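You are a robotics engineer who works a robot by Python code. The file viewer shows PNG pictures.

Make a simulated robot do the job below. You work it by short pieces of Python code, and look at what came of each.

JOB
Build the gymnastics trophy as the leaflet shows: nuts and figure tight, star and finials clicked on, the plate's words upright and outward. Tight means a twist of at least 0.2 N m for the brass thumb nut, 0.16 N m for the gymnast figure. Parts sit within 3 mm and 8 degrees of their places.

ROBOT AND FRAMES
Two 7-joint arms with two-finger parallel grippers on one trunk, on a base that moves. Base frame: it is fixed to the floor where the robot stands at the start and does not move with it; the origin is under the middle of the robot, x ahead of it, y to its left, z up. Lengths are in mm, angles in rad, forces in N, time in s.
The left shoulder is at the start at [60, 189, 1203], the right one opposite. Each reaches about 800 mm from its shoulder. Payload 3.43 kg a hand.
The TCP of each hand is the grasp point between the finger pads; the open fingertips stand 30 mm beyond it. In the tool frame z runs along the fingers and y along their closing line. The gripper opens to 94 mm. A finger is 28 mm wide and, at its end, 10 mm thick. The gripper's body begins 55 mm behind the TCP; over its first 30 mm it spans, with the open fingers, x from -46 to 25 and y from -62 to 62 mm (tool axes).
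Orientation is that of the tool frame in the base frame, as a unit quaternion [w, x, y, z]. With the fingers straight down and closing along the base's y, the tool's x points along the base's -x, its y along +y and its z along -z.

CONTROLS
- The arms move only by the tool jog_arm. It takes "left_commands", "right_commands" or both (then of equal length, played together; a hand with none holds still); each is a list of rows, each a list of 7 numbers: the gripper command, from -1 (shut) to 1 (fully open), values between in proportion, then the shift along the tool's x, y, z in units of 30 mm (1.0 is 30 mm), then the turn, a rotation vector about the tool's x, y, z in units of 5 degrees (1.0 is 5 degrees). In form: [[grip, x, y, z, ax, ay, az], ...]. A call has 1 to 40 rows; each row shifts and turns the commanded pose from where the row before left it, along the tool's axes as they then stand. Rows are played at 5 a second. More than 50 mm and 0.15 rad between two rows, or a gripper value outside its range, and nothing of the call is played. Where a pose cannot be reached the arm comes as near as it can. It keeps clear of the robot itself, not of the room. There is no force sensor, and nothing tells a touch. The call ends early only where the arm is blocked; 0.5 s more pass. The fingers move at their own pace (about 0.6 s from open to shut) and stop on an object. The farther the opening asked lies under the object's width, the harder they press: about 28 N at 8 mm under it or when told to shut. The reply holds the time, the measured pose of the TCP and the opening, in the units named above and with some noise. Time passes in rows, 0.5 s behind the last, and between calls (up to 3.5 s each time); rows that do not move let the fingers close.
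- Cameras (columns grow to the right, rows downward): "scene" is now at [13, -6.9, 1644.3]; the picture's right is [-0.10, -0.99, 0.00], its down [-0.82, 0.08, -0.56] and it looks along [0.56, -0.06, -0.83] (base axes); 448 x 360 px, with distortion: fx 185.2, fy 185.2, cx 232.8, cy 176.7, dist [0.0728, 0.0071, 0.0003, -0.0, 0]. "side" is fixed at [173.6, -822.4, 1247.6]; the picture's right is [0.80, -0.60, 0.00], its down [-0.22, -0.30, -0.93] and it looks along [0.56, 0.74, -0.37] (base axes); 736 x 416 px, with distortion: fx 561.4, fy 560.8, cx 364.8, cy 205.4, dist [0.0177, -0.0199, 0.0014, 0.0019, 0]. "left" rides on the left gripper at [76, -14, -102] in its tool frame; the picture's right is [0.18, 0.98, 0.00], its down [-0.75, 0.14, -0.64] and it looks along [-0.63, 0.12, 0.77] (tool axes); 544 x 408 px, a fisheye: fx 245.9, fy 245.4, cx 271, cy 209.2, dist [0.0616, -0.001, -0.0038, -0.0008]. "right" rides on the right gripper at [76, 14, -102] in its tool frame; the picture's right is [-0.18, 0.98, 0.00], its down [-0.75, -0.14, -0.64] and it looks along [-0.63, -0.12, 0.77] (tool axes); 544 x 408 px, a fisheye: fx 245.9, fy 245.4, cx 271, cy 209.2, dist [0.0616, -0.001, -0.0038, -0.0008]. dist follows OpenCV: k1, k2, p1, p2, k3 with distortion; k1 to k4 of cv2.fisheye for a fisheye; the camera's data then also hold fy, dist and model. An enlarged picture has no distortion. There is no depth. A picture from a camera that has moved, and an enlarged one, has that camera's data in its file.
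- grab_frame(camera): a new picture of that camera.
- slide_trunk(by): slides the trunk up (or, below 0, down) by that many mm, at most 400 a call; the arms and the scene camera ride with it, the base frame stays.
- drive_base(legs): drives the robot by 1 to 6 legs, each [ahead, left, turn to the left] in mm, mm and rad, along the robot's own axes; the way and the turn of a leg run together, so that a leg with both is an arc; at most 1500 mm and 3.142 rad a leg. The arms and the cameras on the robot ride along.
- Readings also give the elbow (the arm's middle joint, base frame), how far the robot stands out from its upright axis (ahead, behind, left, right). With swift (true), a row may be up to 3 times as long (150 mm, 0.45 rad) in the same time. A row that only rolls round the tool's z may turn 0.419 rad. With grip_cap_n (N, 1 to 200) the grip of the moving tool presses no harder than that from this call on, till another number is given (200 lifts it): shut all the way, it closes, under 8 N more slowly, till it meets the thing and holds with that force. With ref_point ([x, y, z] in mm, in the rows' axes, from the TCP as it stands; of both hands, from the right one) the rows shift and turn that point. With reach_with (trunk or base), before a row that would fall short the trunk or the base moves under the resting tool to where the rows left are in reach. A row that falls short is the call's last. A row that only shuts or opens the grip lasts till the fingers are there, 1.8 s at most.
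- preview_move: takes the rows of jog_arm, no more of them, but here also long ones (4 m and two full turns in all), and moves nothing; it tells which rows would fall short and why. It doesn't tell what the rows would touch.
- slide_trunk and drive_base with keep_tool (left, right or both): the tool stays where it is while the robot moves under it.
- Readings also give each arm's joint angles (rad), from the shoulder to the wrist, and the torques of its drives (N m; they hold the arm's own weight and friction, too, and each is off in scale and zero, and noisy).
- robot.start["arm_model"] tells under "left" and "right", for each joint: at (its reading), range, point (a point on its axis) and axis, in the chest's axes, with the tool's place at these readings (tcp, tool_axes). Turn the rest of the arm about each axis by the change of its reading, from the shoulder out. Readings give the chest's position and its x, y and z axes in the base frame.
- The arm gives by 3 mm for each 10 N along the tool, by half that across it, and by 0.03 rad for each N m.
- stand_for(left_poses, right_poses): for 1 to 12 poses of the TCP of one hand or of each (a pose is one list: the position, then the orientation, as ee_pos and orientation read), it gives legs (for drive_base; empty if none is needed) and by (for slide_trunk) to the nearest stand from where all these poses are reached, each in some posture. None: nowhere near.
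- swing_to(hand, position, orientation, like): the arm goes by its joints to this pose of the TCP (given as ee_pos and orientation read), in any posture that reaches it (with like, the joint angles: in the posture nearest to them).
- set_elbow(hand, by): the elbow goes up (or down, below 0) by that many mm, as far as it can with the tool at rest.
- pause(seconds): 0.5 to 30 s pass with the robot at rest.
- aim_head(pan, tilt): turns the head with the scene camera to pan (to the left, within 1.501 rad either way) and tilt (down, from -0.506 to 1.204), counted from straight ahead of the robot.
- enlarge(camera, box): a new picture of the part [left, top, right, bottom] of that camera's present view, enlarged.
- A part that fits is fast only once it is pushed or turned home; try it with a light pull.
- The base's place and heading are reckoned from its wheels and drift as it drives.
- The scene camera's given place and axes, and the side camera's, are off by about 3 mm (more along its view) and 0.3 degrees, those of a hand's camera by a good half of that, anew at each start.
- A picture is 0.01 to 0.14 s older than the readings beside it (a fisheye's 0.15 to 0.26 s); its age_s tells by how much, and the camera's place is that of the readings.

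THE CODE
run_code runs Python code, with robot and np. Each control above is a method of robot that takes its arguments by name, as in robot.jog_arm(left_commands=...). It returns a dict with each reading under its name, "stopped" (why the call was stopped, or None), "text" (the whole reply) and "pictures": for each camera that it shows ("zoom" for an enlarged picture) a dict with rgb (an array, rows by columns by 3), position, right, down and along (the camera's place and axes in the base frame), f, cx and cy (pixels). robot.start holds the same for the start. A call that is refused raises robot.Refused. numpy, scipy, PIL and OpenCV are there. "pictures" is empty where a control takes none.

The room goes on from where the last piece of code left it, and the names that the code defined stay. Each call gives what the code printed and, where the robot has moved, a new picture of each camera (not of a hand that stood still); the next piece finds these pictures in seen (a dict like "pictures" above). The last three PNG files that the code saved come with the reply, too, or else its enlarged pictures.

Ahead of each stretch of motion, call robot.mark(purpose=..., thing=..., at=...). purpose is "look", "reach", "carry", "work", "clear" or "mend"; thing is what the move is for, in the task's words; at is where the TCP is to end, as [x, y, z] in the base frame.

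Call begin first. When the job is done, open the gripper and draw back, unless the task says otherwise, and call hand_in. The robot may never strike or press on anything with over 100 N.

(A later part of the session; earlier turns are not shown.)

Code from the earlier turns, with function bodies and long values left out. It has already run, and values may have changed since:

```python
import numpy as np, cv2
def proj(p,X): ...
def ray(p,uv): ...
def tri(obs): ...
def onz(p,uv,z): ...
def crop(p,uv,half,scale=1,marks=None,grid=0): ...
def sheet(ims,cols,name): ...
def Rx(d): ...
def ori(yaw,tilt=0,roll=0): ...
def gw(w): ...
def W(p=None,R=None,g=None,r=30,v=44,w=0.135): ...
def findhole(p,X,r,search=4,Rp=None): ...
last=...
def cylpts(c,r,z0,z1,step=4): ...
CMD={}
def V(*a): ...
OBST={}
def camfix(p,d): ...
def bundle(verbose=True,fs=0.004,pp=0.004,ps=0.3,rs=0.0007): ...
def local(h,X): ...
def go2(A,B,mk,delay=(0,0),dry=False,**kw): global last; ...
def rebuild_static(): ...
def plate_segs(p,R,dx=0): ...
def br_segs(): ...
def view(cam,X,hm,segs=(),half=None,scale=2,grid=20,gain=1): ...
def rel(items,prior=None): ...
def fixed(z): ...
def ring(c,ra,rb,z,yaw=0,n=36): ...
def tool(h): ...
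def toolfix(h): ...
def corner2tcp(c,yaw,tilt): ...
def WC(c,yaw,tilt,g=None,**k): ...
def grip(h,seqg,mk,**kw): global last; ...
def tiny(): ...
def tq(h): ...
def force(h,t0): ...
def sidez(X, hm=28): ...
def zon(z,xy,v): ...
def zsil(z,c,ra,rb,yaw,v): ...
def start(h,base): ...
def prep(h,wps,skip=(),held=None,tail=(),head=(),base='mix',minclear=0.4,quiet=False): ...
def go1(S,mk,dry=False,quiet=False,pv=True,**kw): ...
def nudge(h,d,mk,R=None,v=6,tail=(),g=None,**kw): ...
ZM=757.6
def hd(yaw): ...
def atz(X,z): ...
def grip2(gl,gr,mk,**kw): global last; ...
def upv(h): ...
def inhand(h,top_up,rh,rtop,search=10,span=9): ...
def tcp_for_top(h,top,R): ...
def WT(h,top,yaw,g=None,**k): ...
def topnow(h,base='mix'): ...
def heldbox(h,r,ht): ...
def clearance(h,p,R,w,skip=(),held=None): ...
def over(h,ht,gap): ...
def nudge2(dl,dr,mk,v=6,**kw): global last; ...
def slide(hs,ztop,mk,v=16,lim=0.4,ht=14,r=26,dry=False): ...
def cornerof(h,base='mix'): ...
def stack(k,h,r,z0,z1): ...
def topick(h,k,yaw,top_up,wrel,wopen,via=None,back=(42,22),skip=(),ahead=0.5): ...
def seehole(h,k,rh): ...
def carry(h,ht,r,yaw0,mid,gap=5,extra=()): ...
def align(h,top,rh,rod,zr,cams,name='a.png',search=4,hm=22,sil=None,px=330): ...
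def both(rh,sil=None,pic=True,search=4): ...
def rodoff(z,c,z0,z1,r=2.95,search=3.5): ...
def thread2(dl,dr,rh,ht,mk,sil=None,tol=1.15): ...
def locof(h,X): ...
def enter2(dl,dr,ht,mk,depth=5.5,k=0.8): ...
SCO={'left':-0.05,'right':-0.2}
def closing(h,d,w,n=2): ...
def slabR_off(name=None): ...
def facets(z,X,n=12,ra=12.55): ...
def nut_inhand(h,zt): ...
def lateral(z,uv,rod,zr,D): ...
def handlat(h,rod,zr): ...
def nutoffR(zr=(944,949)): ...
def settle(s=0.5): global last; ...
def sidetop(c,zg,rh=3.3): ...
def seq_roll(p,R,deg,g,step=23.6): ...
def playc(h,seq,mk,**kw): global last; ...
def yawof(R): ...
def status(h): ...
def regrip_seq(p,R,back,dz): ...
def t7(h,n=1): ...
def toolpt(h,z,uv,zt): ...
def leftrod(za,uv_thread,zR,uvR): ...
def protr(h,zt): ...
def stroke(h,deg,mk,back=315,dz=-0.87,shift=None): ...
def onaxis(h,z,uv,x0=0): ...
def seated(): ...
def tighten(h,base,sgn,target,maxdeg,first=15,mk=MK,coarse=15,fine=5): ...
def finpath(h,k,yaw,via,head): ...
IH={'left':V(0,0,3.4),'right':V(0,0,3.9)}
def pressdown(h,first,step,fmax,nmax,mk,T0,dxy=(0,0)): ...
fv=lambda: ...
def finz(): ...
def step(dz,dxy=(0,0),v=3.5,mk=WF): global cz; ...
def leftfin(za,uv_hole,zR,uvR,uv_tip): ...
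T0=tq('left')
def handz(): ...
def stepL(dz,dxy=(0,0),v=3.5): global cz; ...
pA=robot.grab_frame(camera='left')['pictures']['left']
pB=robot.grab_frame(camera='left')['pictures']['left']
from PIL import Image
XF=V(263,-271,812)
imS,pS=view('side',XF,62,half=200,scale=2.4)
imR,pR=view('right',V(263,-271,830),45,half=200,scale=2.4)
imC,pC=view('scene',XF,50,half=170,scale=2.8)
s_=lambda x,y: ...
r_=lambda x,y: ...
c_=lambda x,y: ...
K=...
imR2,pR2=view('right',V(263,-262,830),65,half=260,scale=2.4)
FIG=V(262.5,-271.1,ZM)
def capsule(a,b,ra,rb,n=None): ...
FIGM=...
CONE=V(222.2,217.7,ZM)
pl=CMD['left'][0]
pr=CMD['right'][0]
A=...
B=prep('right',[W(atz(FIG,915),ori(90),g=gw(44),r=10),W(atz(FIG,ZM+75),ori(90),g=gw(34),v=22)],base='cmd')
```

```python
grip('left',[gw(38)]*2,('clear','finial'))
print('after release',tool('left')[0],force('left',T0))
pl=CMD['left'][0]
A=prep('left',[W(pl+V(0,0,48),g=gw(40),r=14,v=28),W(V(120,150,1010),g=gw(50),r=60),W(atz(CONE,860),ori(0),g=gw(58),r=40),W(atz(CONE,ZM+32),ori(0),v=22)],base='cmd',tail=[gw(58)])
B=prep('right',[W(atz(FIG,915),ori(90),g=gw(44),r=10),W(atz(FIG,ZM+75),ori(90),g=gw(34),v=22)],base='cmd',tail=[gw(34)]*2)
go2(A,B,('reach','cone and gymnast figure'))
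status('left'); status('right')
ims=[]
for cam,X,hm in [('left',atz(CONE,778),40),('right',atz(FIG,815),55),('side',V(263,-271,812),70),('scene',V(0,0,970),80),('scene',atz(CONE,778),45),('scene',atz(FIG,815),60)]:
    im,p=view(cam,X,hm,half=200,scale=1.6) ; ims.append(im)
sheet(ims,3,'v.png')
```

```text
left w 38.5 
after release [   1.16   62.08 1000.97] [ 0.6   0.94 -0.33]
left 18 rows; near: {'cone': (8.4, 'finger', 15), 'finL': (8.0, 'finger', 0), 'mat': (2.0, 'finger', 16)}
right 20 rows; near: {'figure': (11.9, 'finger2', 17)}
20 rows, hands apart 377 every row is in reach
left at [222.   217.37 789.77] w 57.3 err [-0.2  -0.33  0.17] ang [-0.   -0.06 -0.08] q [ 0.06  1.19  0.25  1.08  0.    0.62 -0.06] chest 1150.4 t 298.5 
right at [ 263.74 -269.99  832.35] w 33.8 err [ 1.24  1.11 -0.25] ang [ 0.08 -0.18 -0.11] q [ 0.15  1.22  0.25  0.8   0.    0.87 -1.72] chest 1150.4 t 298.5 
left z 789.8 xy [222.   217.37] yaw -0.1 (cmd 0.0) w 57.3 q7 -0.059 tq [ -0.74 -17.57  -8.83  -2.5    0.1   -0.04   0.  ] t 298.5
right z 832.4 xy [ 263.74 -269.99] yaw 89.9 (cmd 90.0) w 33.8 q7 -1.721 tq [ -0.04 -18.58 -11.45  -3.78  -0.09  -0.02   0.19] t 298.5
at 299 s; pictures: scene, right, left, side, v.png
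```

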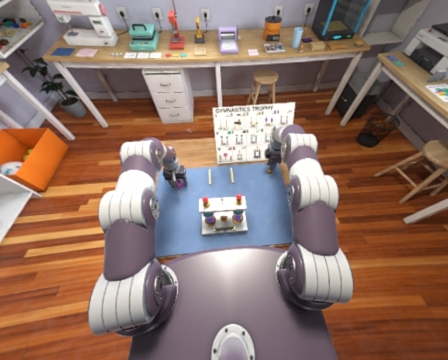

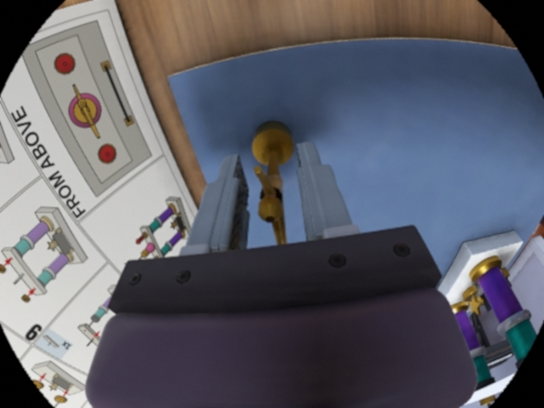

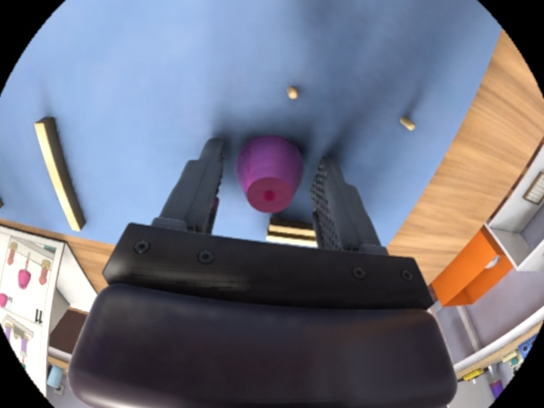

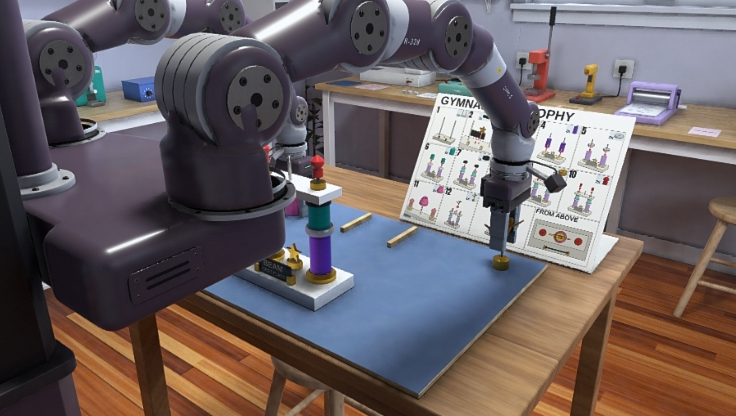

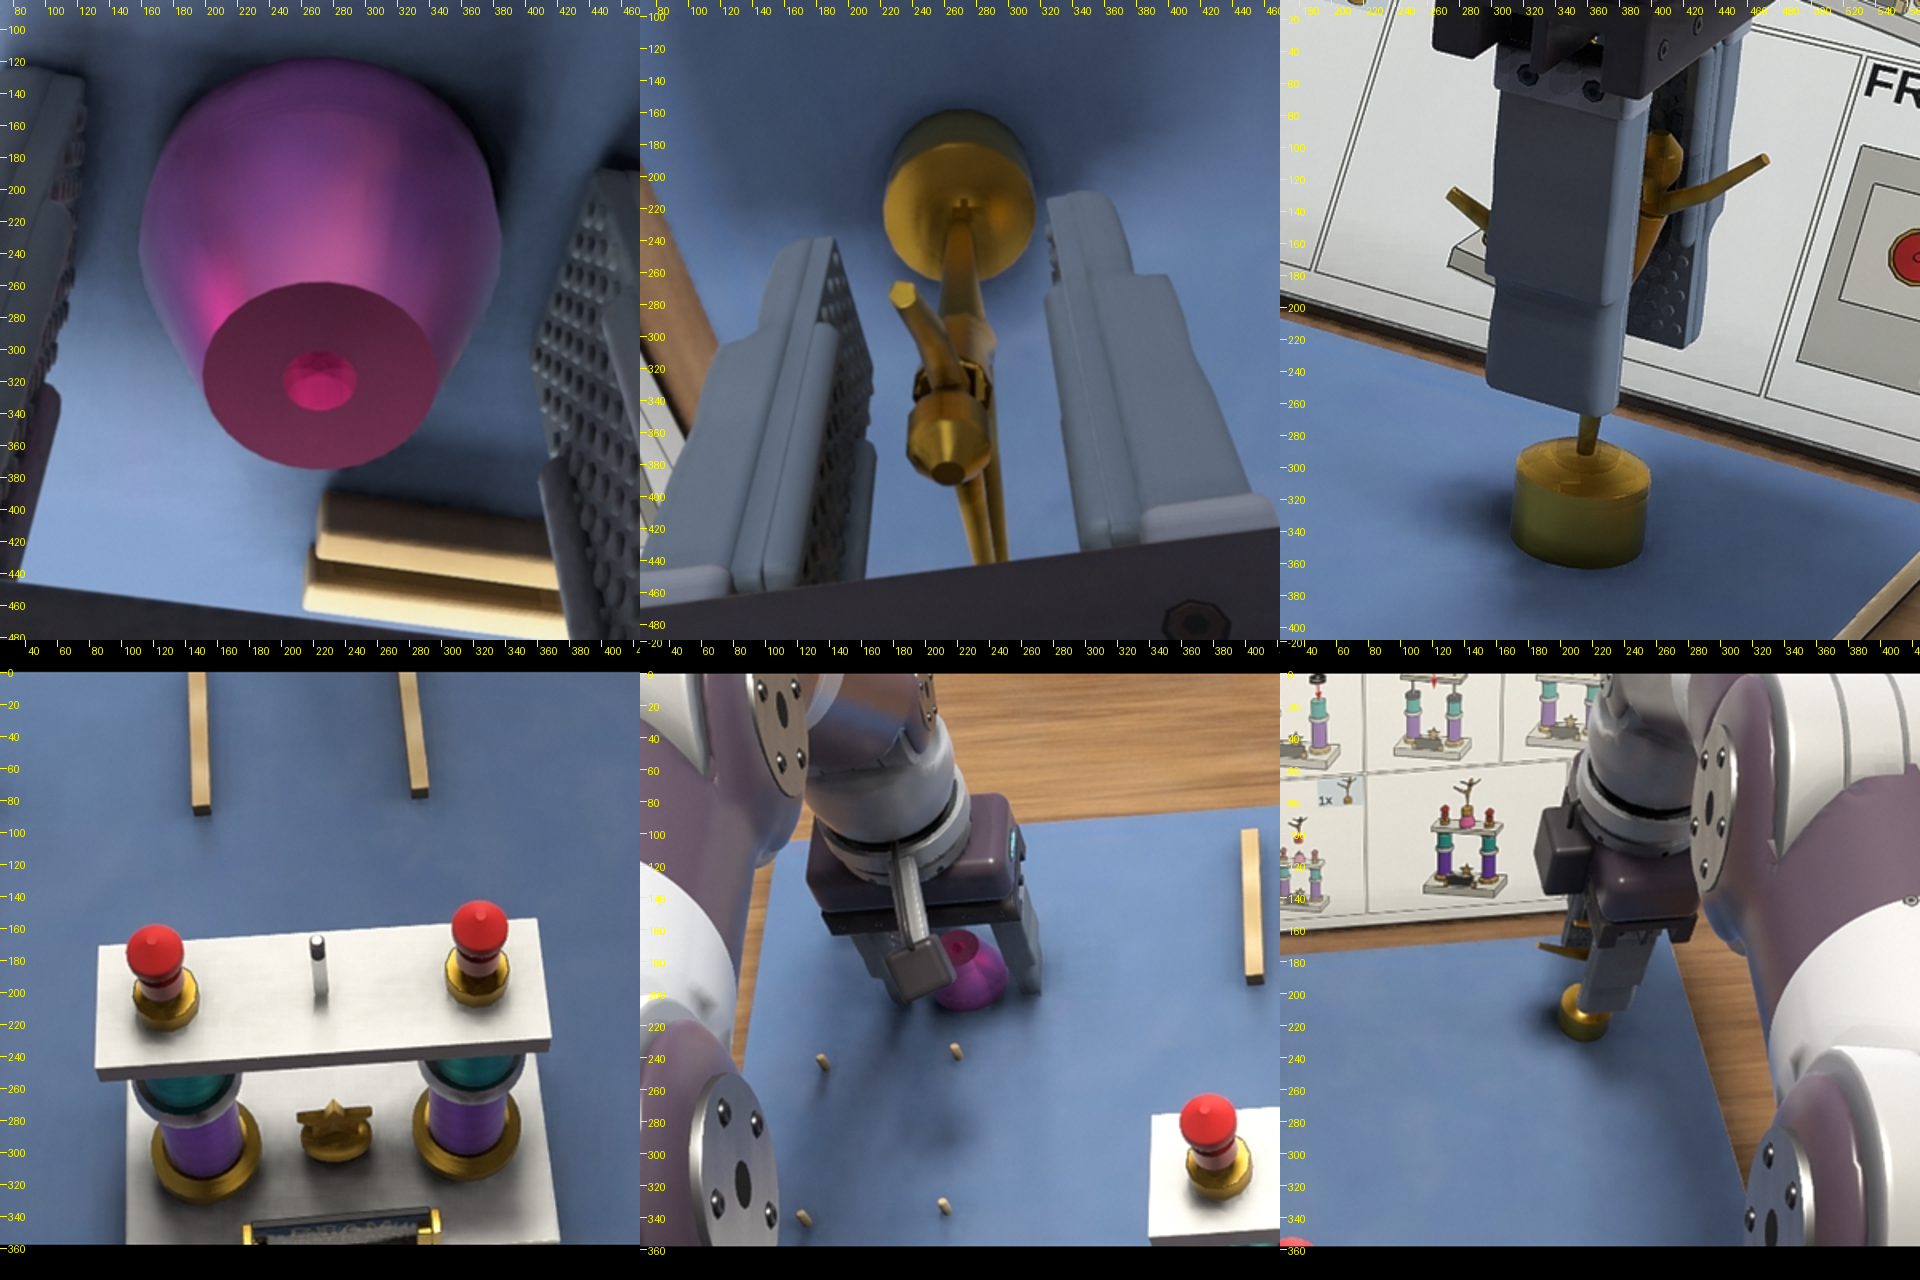

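```python
def overlay_fig(pic,pose_p,yaw,col=(0,255,0)):
    pass
def ellip_center_z(h,pic,X,r):
    return findhole(pic,X,r)
imL,pL=view('left',atz(CONE,789.6),24,half=240,scale=2)
imR,pR=view('right',V(262.8,-277,830),42,half=240,scale=2)
sheet([imL,imR],2,'v.png')
print(findhole(pL,atz(CONE,789.6),10,search=4))
print(findhole(pL,atz(CONE,789.6),3.3,search=4))
print(findhole(pR,atz(FIG,777),15,search=4))
print(tool('left')[0],tool('right')[0])
```

```text
(array([219.78, 216.64, 789.6 ]), array([266.03, 253.87]), 0.23408526475442096, 0.01091802184620327)
(array([226.1, 213.2, 789.6]), array([221.56, 298.52]), 0.05170983183747818, -0.0011654337974408074)
(array([ 262.4 , -267.12,  777.  ]), array([280.84, 200.2 ]), 0.04659551628741748, -0.002275379825369098)
[222.   217.37 789.77] [ 263.74 -269.99  832.35]
at 299 s; pictures: v.png
```

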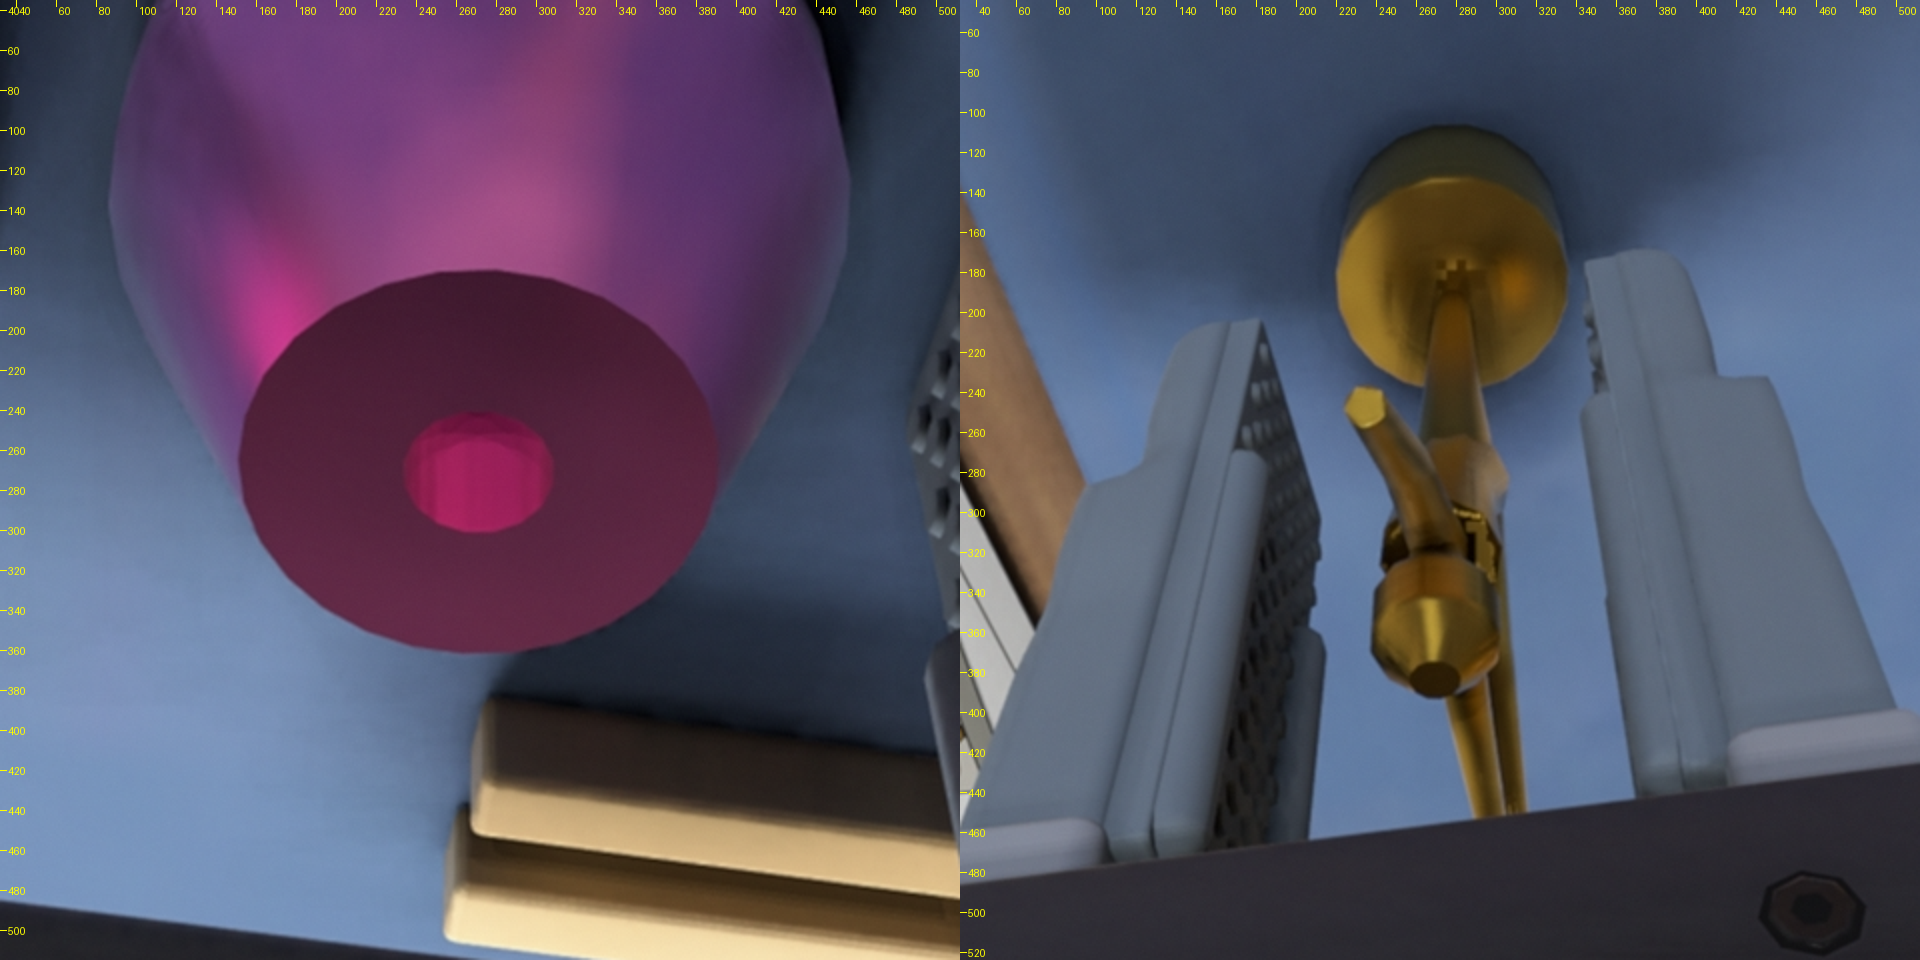

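```python
l_=lambda x,y:(60+(x-56)/2,60+(y-50)/2)
r_=lambda x,y:(60+(x-1016)/2,60+(y-32)/2)
print('cone top', onz(pL,l_(478.5,471),789.6), toolpt('left',pL,l_(478.5,471),0.2))
print('cone top radius', [onz(pL,l_(*q),789.6) for q in [(239,462),(719,462),(479,269),(479,654)]])
for nm,q,z in [('head',(1435,678),859.6),('armR',(1366,406),860),('basetop',(1452,284),777.5)]:
    print(nm,onz(pR,r_(*q),z),toolpt('right',pR,r_(*q),tool('right')[0][2]-z))
print('base edge',[onz(pR,r_(*q),777.5) for q in [(1336,283),(1568,283),(1452,177),(1452,391)]])
print('bottom edge',onz(pR,r_(1452,124),757.6))
# finger tips
print('tips',toolpt('right',pR,r_(1260,320),30),toolpt('right',pR,r_(1586,262),30))
print(tool('right')[0],CMD['right'][0])
tiny()
```

```text
cone top [221.7  217.51 789.6 ] [-0.42 -0.42  0.2 ]
cone top radius [array([223.31, 205.73, 789.6 ]), array([218.98, 229.14, 789.6 ]), array([210.08, 215.42, 789.6 ]), array([233.56, 219.7 , 789.6 ])]
head [ 262.75 -278.91  859.6 ] [  9.54   0.95 -27.25]
armR [ 262.66 -303.19  860.  ] [ 33.7    0.99 -27.65]
basetop [ 262.38 -271.36  777.5 ] [ 1.99  1.68 54.85]
base edge [array([ 276.79, -274.18,  777.5 ]), array([ 247.93, -268.82,  777.5 ]), array([ 259.93, -284.94,  777.5 ]), array([ 265.12, -256.19,  777.5 ])]
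bottom edge [ 259.95 -284.24  757.6 ]
tips [ 13.4  -17.64  30.  ] [13.58 17.82 30.  ]
[ 263.74 -269.99  832.35] [ 262.5 -271.1  832.6]
at 299 s; pictures: z.png
```

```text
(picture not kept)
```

```python
pl,Rl=CMD['left']; pr,Rr=CMD['right']
A=prep('left',[W(pl,g=gw(46))],base='cmd',minclear=-99,tail=[gw(42),gw(38),-1,-1,-1],quiet=True)
B=prep('right',[W(pr+V(-1.3,-1.1,0),g=gw(20),v=3)],base='cmd',minclear=-99,tail=[gw(14),gw(11),gw(8),gw(4),-1],quiet=True)
go2(A,B,('reach','cone and gymnast figure'))
status('left'); status('right')
imL,pL=view('left',atz(CONE,780),34,half=240,scale=1.3)
imR,pR=view('right',V(262.8,-277,830),42,half=240,scale=1.3)
imS,pS=view('side',V(263,-271,812),62,half=208,scale=1.5)
sheet([imL,imR,imS],3,'v.png')
```

```text
6 rows, hands apart 493 every row is in reach
left at [222.58 217.49 789.43] w 40.8 err [ 0.38 -0.21 -0.17] ang [ 0.12  0.12 -0.14] q [ 0.06  1.2   0.24  1.07  0.    0.63 -0.06] chest 1150.4 t 300.3 
right at [ 262.03 -272.5   833.28] w 13.4 err [ 0.83 -0.3   0.68] ang [ 0.05 -0.02 -0.13] q [ 0.15  1.22  0.25  0.8   0.    0.87 -1.72] chest 1150.4 t 300.3 
left z 789.4 xy [222.58 217.49] yaw -0.1 (cmd 0.0) w 40.8 q7 -0.059 tq [ -0.77 -16.82  -8.86  -2.48   0.12  -0.05   0.  ] t 300.3
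right z 833.3 xy [ 262.03 -272.5 ] yaw 89.9 (cmd 90.0) w 13.4 q7 -1.724 tq [  0.21 -17.93 -11.6   -4.19  -0.11  -0.05   0.2 ] t 300.3
at 300 s; pictures: scene, right, left, side, v.png
```

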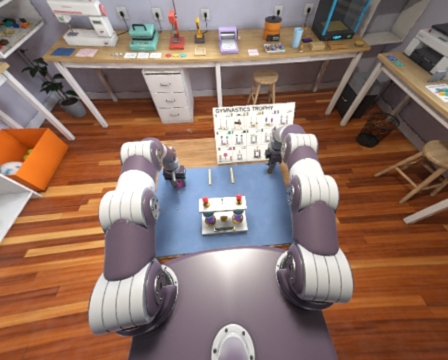

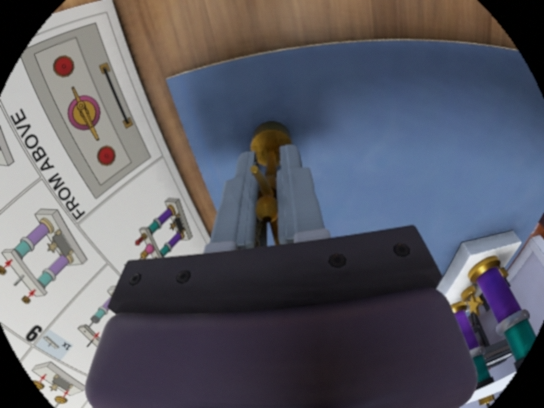

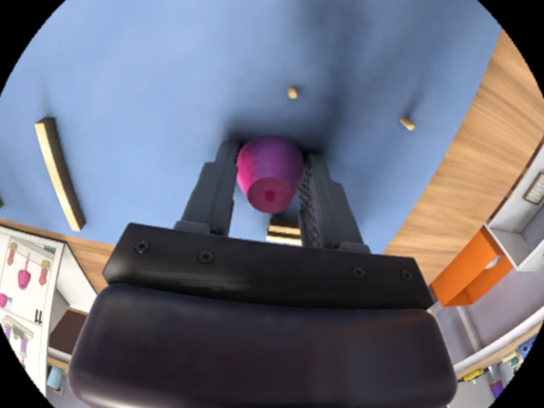

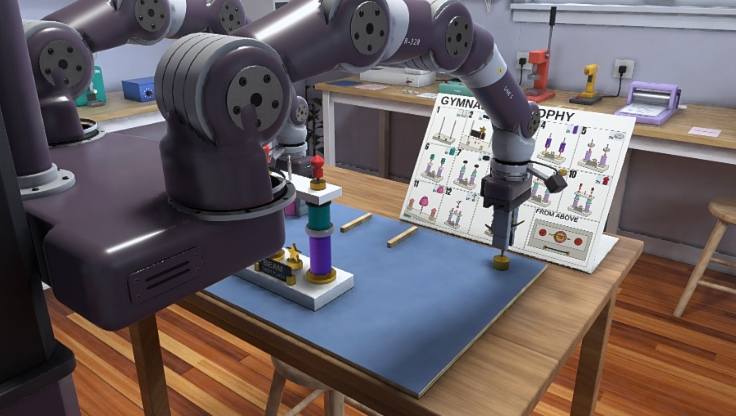

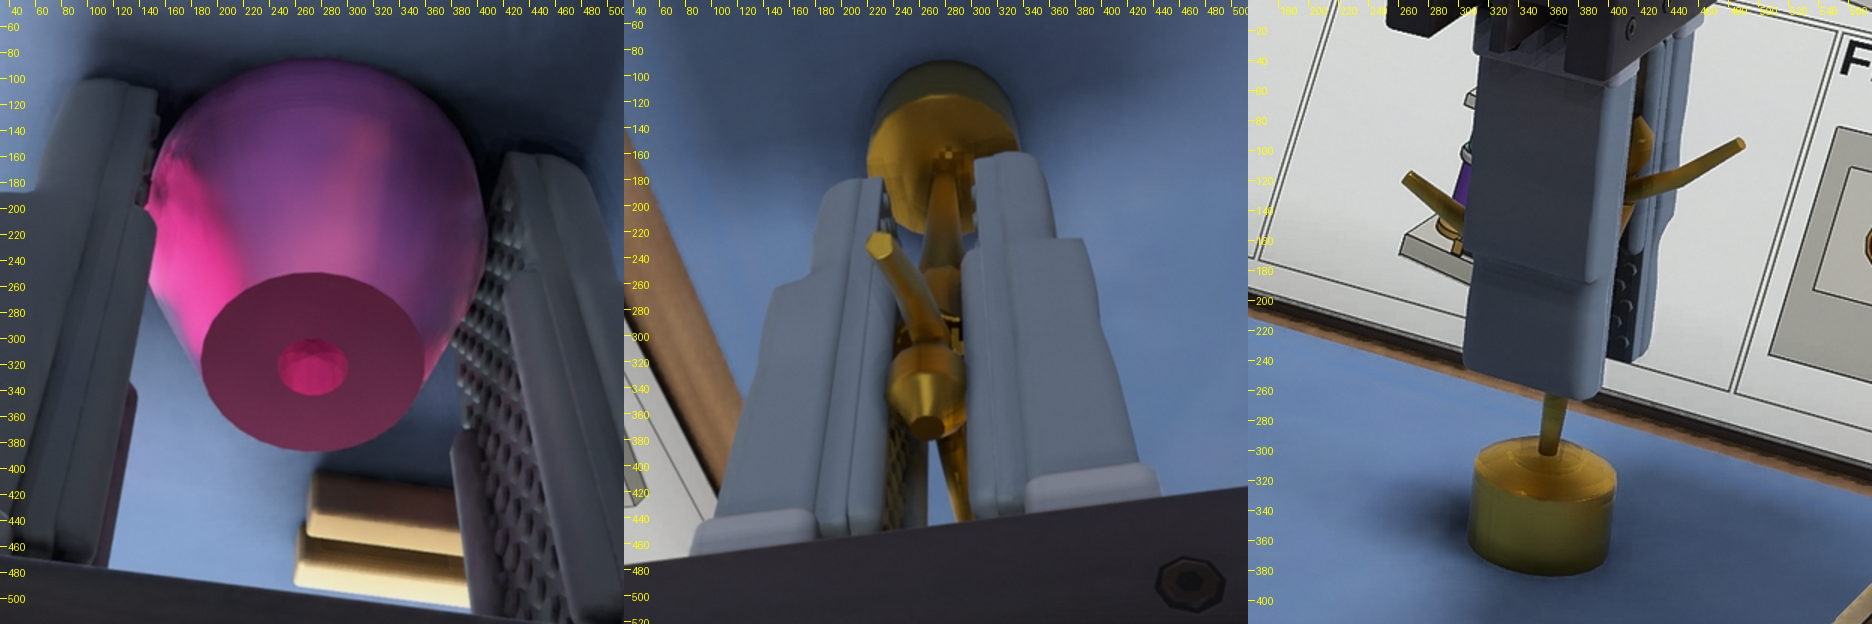

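```python
print(heldbox('left',20,32).shape, heldbox('left',20,32)[[0,-1]], heldbox('left',20,32).min(0), heldbox('left',20,32).max(0))
l_=lambda x,y:(60+(x-35)/1.3,60+(y-26)/1.3)
print('cone top', toolpt('left',pL,l_(312.5,366),-0.2))
# stud
imA,pA=view('side',V(0,0.6,970),30,half=150,scale=3)
imB,pB=view('scene',V(0,0.6,970),30,half=150,scale=3)
sheet([imA,imB],2,'v.png')
print(rodoff(pA,V(0,0.6,0),977,986),rodoff(pB,V(0,0.6,0),977,986))
print(proj(pA,V(0,0.6,987.3)),proj(pB,V(0,0.6,987.3)))
print(SCO, pA['position'], pB['position'])
```

```text
Traceback (most recent call last):
  File "code131", line 1, in <module>
    print(heldbox('left',20,32).shape, heldbox('left',20,32)[[0,-1]], heldbox('left',20,32).min(0), heldbox('left',20,32).max(0))
          ^^^^^^^^^^^^^^^^^^^^^^^^^^^
AttributeError: 'tuple' object has no attribute 'shape'
at 300 s; pictures: none, as the robot has not moved
```

```python
print(heldbox('left',20,32))
l_=lambda x,y:(60+(x-35)/1.3,60+(y-26)/1.3)
print('cone top', toolpt('left',pL,l_(312.5,366),-0.2))
imA,pA=view('side',V(0,0.6,970),30,half=150,scale=3)
imB,pB=view('scene',V(0,0.6,970),30,half=150,scale=3)
sheet([imA,imB],2,'v.png')
print(rodoff(pA,V(0,0.6,0),977,986),rodoff(pB,V(0,0.6,0),977,986))
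print(proj(pA,V(0,0.6,987.3)),proj(pB,V(0,0.6,987.3)))
print(SCO, pA['position'], pB['position'])
import dis
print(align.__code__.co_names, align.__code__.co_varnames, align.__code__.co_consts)
```

```text
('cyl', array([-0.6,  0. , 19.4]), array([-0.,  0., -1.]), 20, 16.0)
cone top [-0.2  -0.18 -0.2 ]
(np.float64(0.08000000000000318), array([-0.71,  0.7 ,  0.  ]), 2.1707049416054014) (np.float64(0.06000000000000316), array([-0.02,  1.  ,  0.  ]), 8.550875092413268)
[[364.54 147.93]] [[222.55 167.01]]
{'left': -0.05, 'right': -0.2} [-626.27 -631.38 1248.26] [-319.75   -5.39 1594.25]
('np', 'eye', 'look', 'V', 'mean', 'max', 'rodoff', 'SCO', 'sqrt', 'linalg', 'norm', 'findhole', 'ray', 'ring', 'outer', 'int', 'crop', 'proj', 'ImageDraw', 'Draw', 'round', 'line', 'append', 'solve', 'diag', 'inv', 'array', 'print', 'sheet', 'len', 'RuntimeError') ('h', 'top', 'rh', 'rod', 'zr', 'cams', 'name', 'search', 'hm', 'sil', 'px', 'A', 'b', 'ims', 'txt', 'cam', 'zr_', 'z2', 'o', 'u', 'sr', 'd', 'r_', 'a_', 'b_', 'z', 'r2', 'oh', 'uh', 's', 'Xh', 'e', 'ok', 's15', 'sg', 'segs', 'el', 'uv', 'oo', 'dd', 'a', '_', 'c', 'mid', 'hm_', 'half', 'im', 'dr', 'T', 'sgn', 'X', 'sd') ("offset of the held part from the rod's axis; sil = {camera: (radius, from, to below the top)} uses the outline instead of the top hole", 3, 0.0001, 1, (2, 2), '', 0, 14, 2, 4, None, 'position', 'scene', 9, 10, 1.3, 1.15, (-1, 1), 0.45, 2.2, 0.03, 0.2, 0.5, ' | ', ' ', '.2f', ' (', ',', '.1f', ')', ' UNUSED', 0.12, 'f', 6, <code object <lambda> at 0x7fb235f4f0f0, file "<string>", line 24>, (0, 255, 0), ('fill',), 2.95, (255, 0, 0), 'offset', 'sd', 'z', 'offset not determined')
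at 300 s; pictures: v.png
```

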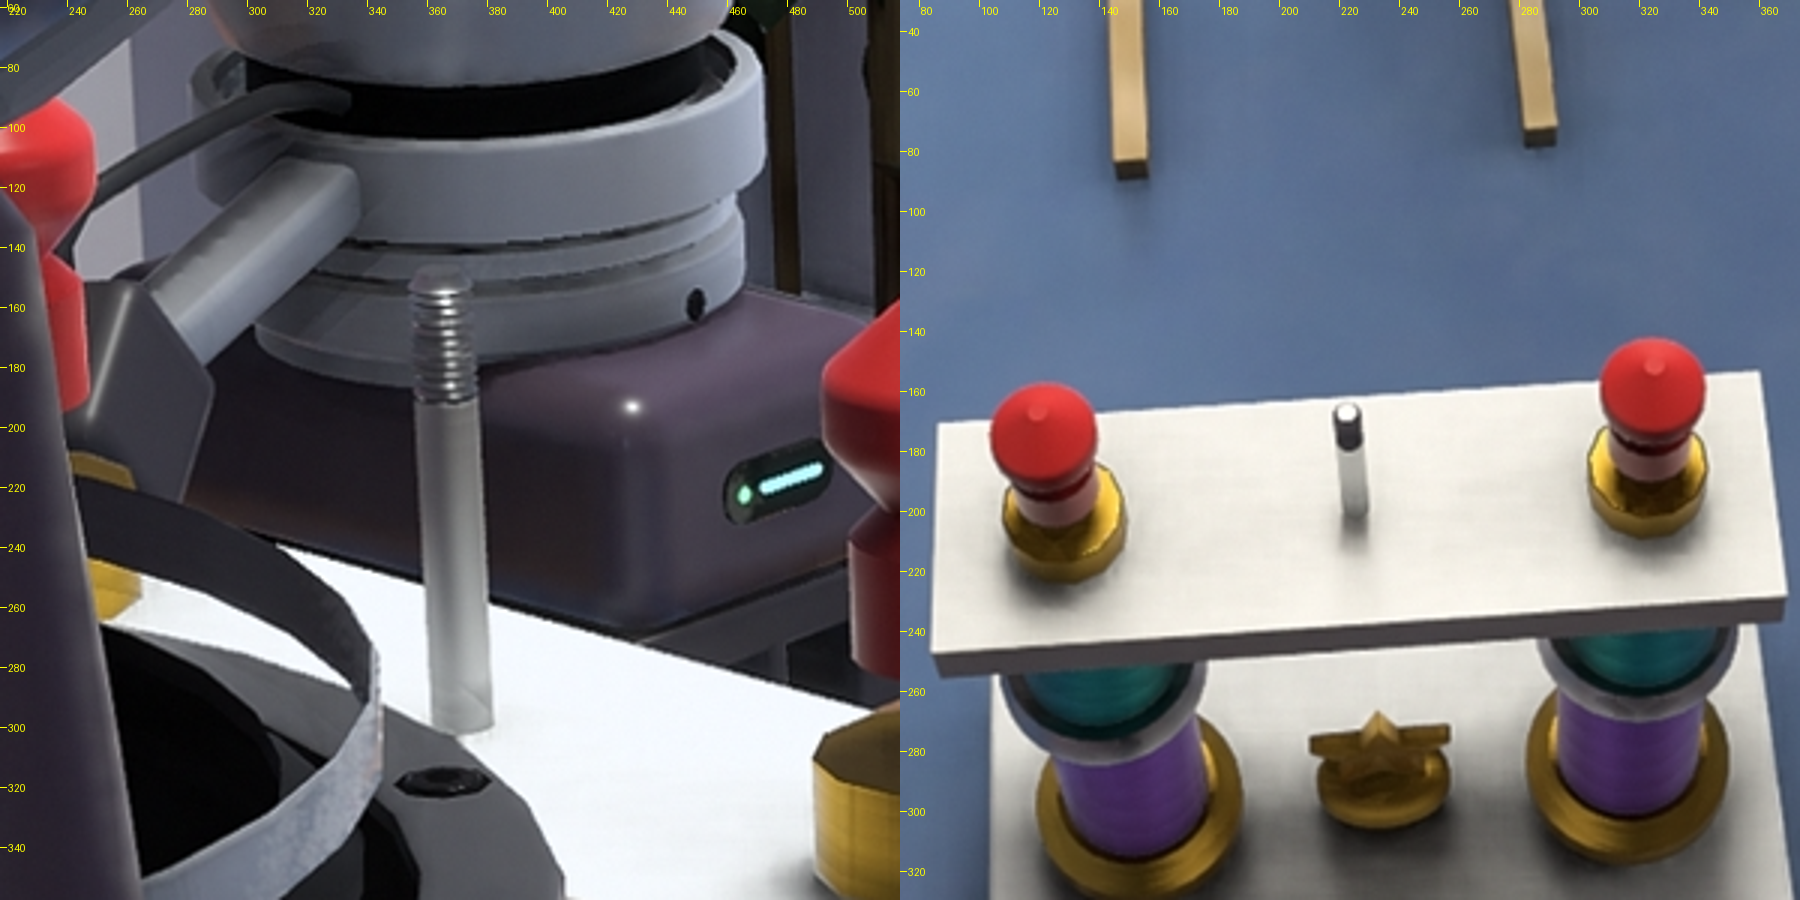

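```python
IH['left']=np.array([-0.2,-0.2,-0.2]); IH['right']=np.array([0,0,54.7])
OBST.pop('cone'); OBST.pop('figure')
STUD=V(0.0,0.62,987.3)
pl=tool('left')[0]; pr=tool('right')[0]
A=prep('left',[W(pl+V(0,0,60),r=40,v=30),W(V(70,45,1045),r=50),W(atz(STUD,1045),r=14,v=26),WT('left',atz(STUD,987.3+3+32),0,v=12)],held=heldbox('left',20.5,32),tail=[-1,-1],skip=())
B=prep('right',[W(pr+V(0,0,70),r=45,v=24),W(V(105,-205,1075),v=28)],held=heldbox('right',15,21),tail=[-1,-1])
go2(A,B,('carry','cone'),dry=True)
tiny()
```

```text
left 19 rows; near: {'sstud': (4.5, 'held', 16), 'mat': (10.2, 'finger', 0)}
right 16 rows; near: {}
19 rows, hands apart 234 every row is in reach
at 300 s; pictures: scene, side, z.png
```

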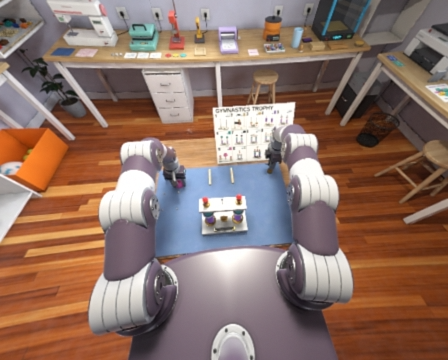

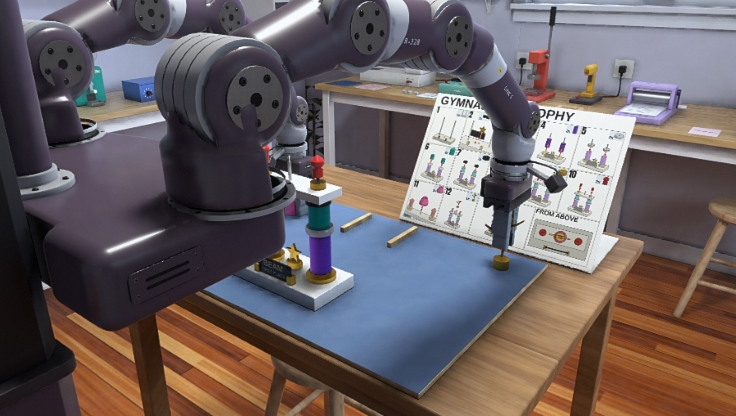

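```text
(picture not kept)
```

```python
A=prep('left',[W(pl+V(0,0,60),r=40,v=30),W(V(70,45,1045),ori(32),r=50),W(atz(STUD,1045),ori(40),r=14,v=26),WT('left',atz(STUD,987.3+3+32),40,v=12)],held=heldbox('left',20.5,32),tail=[-1,-1],skip=())
B=prep('right',[W(pr+V(0,0,70),r=45,v=24),W(V(105,-205,1075),v=28)],held=heldbox('right',15,21),tail=[-1,-1])
go2(A,B,('carry','cone'))
status('left'); status('right')
T0=tq('left')
def circ(c,r,n=48): return np.array([c+r*V(np.cos(a),np.sin(a),0) for a in np.linspace(0,2*np.pi,n+1)])
imA,pA=view('side',V(0,0.6,1000),30,half=150,scale=3)
imB,pB=view('scene',V(0,0.6,1000),30,half=120,scale=3.75)
imL,pL=view('left',V(0,0.6,1005),40,half=225,scale=2)
imS,pS=view('side',tool('right')[0]+V(0,0,-25),62,half=208,scale=2.16)
sheet([imA,imB,imL,imS],2,'v.png')
```

```text
left 19 rows; near: {'sstud': (4.5, 'held', 16), 'mat': (10.2, 'finger', 0)}
right 16 rows; near: {}
19 rows, hands apart 226 every row is in reach
left at [  -0.85    0.15 1022.22] w 40.8 err [-0.57 -0.5   0.12] ang [ 0.2  -0.2   0.18] q [-0.61  0.18  0.38  1.94 -0.01  0.63  1.32] chest 1153.2 t 304.2 
right at [ 104.43 -205.06 1074.33] w 13.4 err [-0.57 -0.06 -0.67] ang [ 0.06 -0.09 -0.11] q [ 0.04  0.17  0.43  1.64  0.    0.9  -1.61] chest 1153.2 t 304.2 
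left z 1022.2 xy [-0.85  0.15] yaw 40.2 (cmd 40.0) w 40.8 q7 1.319 tq [-0.74 -9.67 -7.35 -2.67  0.15 -0.09 -0.01] t 304.2
right z 1074.3 xy [ 104.43 -205.06] yaw 89.8 (cmd 89.9) w 13.4 q7 -1.613 tq [  0.06 -10.42 -10.35  -4.05  -0.09   0.05   0.19] t 304.2
at 304 s; pictures: scene, right, left, side, v.png
```

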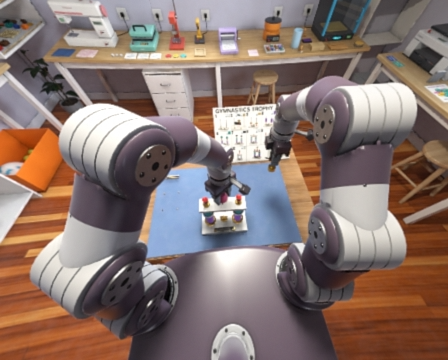

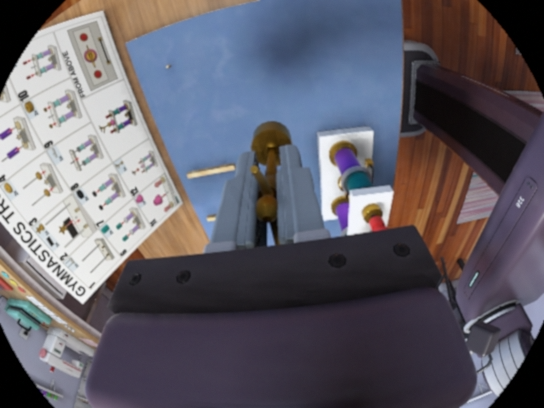

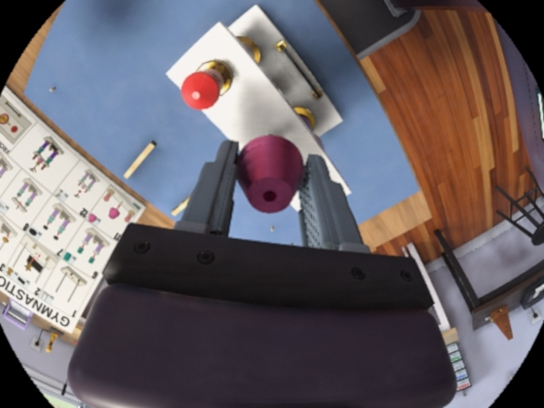

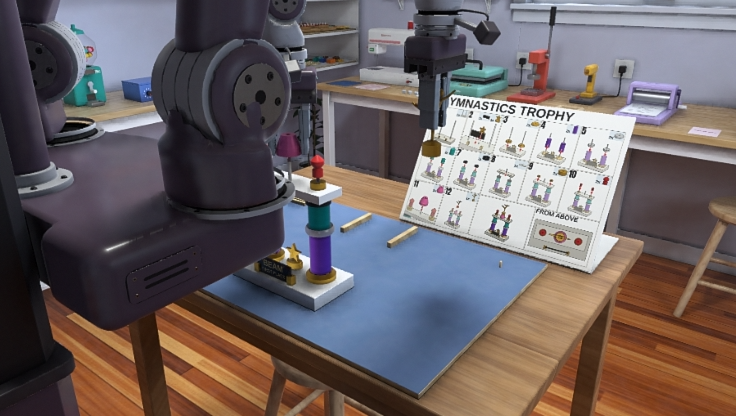

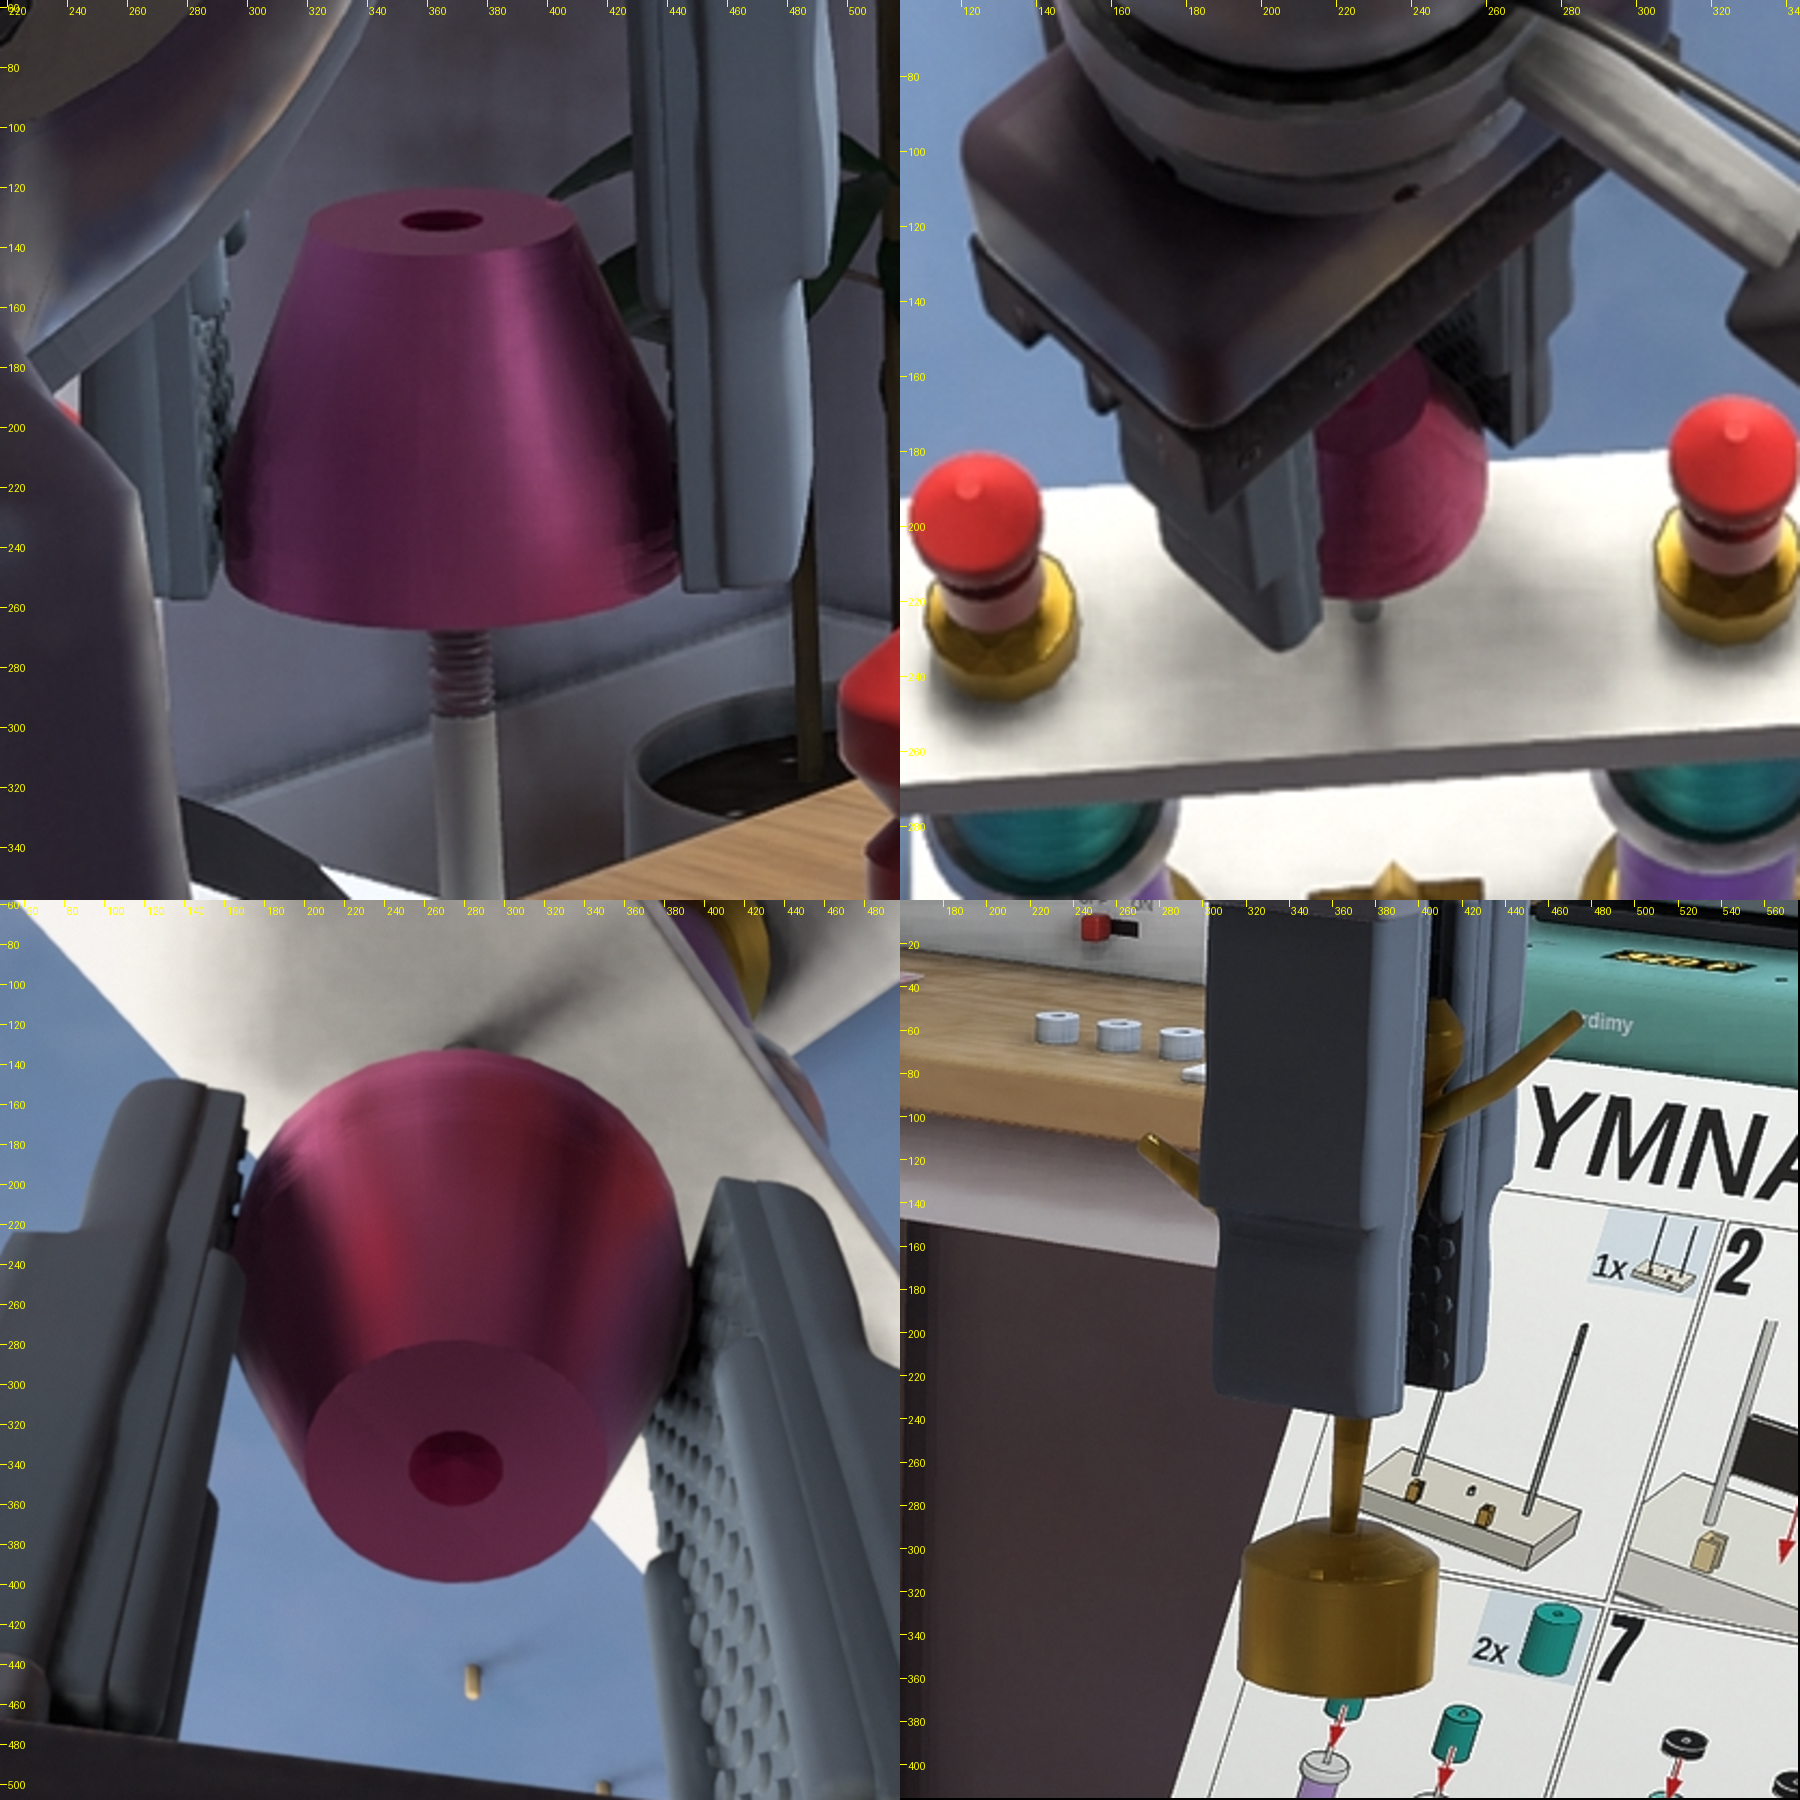

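```python
from PIL import ImageDraw
def ov(pic,curves,uv,half,scale):
    im=crop(pic,uv,half,scale) ; im=im if isinstance(im,Image.Image) else Image.fromarray(im)
    dr=ImageDraw.Draw(im)
    for C,col in curves:
        q=(proj(pic,np.array(C))-(np.array(uv)-half))*scale
        dr.line([tuple(x) for x in q],fill=col)
    return im
def edgefit(pic,c,r,z,angs,w=3.0):
    # strongest radial colour edge near a circle; returns points on the plane z
    from scipy.ndimage import map_coordinates
    out=[]; rgb=pic['rgb'].astype(float)
    for a in angs:
        d=V(np.cos(np.radians(a)),np.sin(np.radians(a)),0); s=np.linspace(-w,w,61)
        uv=proj(pic,atz(c,z)+np.outer(r+s,d))
        v=np.stack([map_coordinates(rgb[...,k],[uv[:,1],uv[:,0]],order=1) for k in range(3)],1)
        g=np.linalg.norm(np.gradient(v,axis=0),axis=1); i=g.argmax(); m=(g>0.5*g[i])&(abs(s-s[i])<1)
        out.append(((s[m]*g[m]).sum()/g[m].sum()))
    return np.array(out)
a_=lambda x,y:(220+(x-7)/3,80+(y-68)/3)
def latoff(pic,uv,c):
    o,d=ray(pic,uv); d=np.ravel(d); u=V(-d[1],d[0],0); u/=np.linalg.norm(u)
    s=np.dot((c-o)[:2],d[:2])/np.dot(d[:2],d[:2]); X=o+s*d
    return np.dot(X-c,u), u, X[2]
print('side cone top',latoff(pA,a_(442,220),STUD))
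print('side cone band L,R',latoff(pA,a_(222,560),STUD),latoff(pA,a_(681,560),STUD))
print('side stud',latoff(pA,a_(463.5,718),STUD),latoff(pA,a_(470,890),STUD))
angs=[-80,-95,-110,-130,-150,-170,175]
print(edgefit(pB,STUD,21,990.3,angs))
print(rodoff(pB,STUD,943,946), proj(pB,atz(STUD,942.6)), proj(pL,atz(STUD,942.6)),proj(pL,atz(STUD,1022.3)))
C=[(circ(atz(STUD,990.3),21),(0,255,0)),(circ(atz(STUD,1022.3),12),(0,255,0)),(circ(atz(STUD,942.6),3),(255,255,0)),(circ(atz(STUD,998),21),(0,255,255))]
sheet([ov(pA,C,(368,210),100,3),ov(pB,C,(226,180),60,5),ov(pL,C,(274,250),150,2)],3,'v.png')
```

```text
side cone top (np.float64(-0.34842341109185715), array([-0.71,  0.7 ,  0.  ]), np.float64(1021.6379168411623))
side cone band L,R (np.float64(21.13271699164241), array([-0.73,  0.69,  0.  ]), np.float64(990.7766584069709)) (np.float64(-20.47247329328878), array([-0.69,  0.72,  0.  ]), np.float64(989.0525061265121))
side stud (np.float64(0.06090097543514469), array([-0.71,  0.7 ,  0.  ]), np.float64(974.6572654554159)) (np.float64(0.2909576655702384), array([-0.71,  0.7 ,  0.  ]), np.float64(958.0135796507474))
[1.54 0.98 1.31 1.29 1.27 1.11 0.65]
(np.float64(-0.13999999999999702), array([-0.02,  1.  ,  0.  ]), 2.2102420825229068) [[227.63 222.09]] [[274.07 135.14]] [[272.56 343.98]]
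at 304 s; pictures: v.png
```

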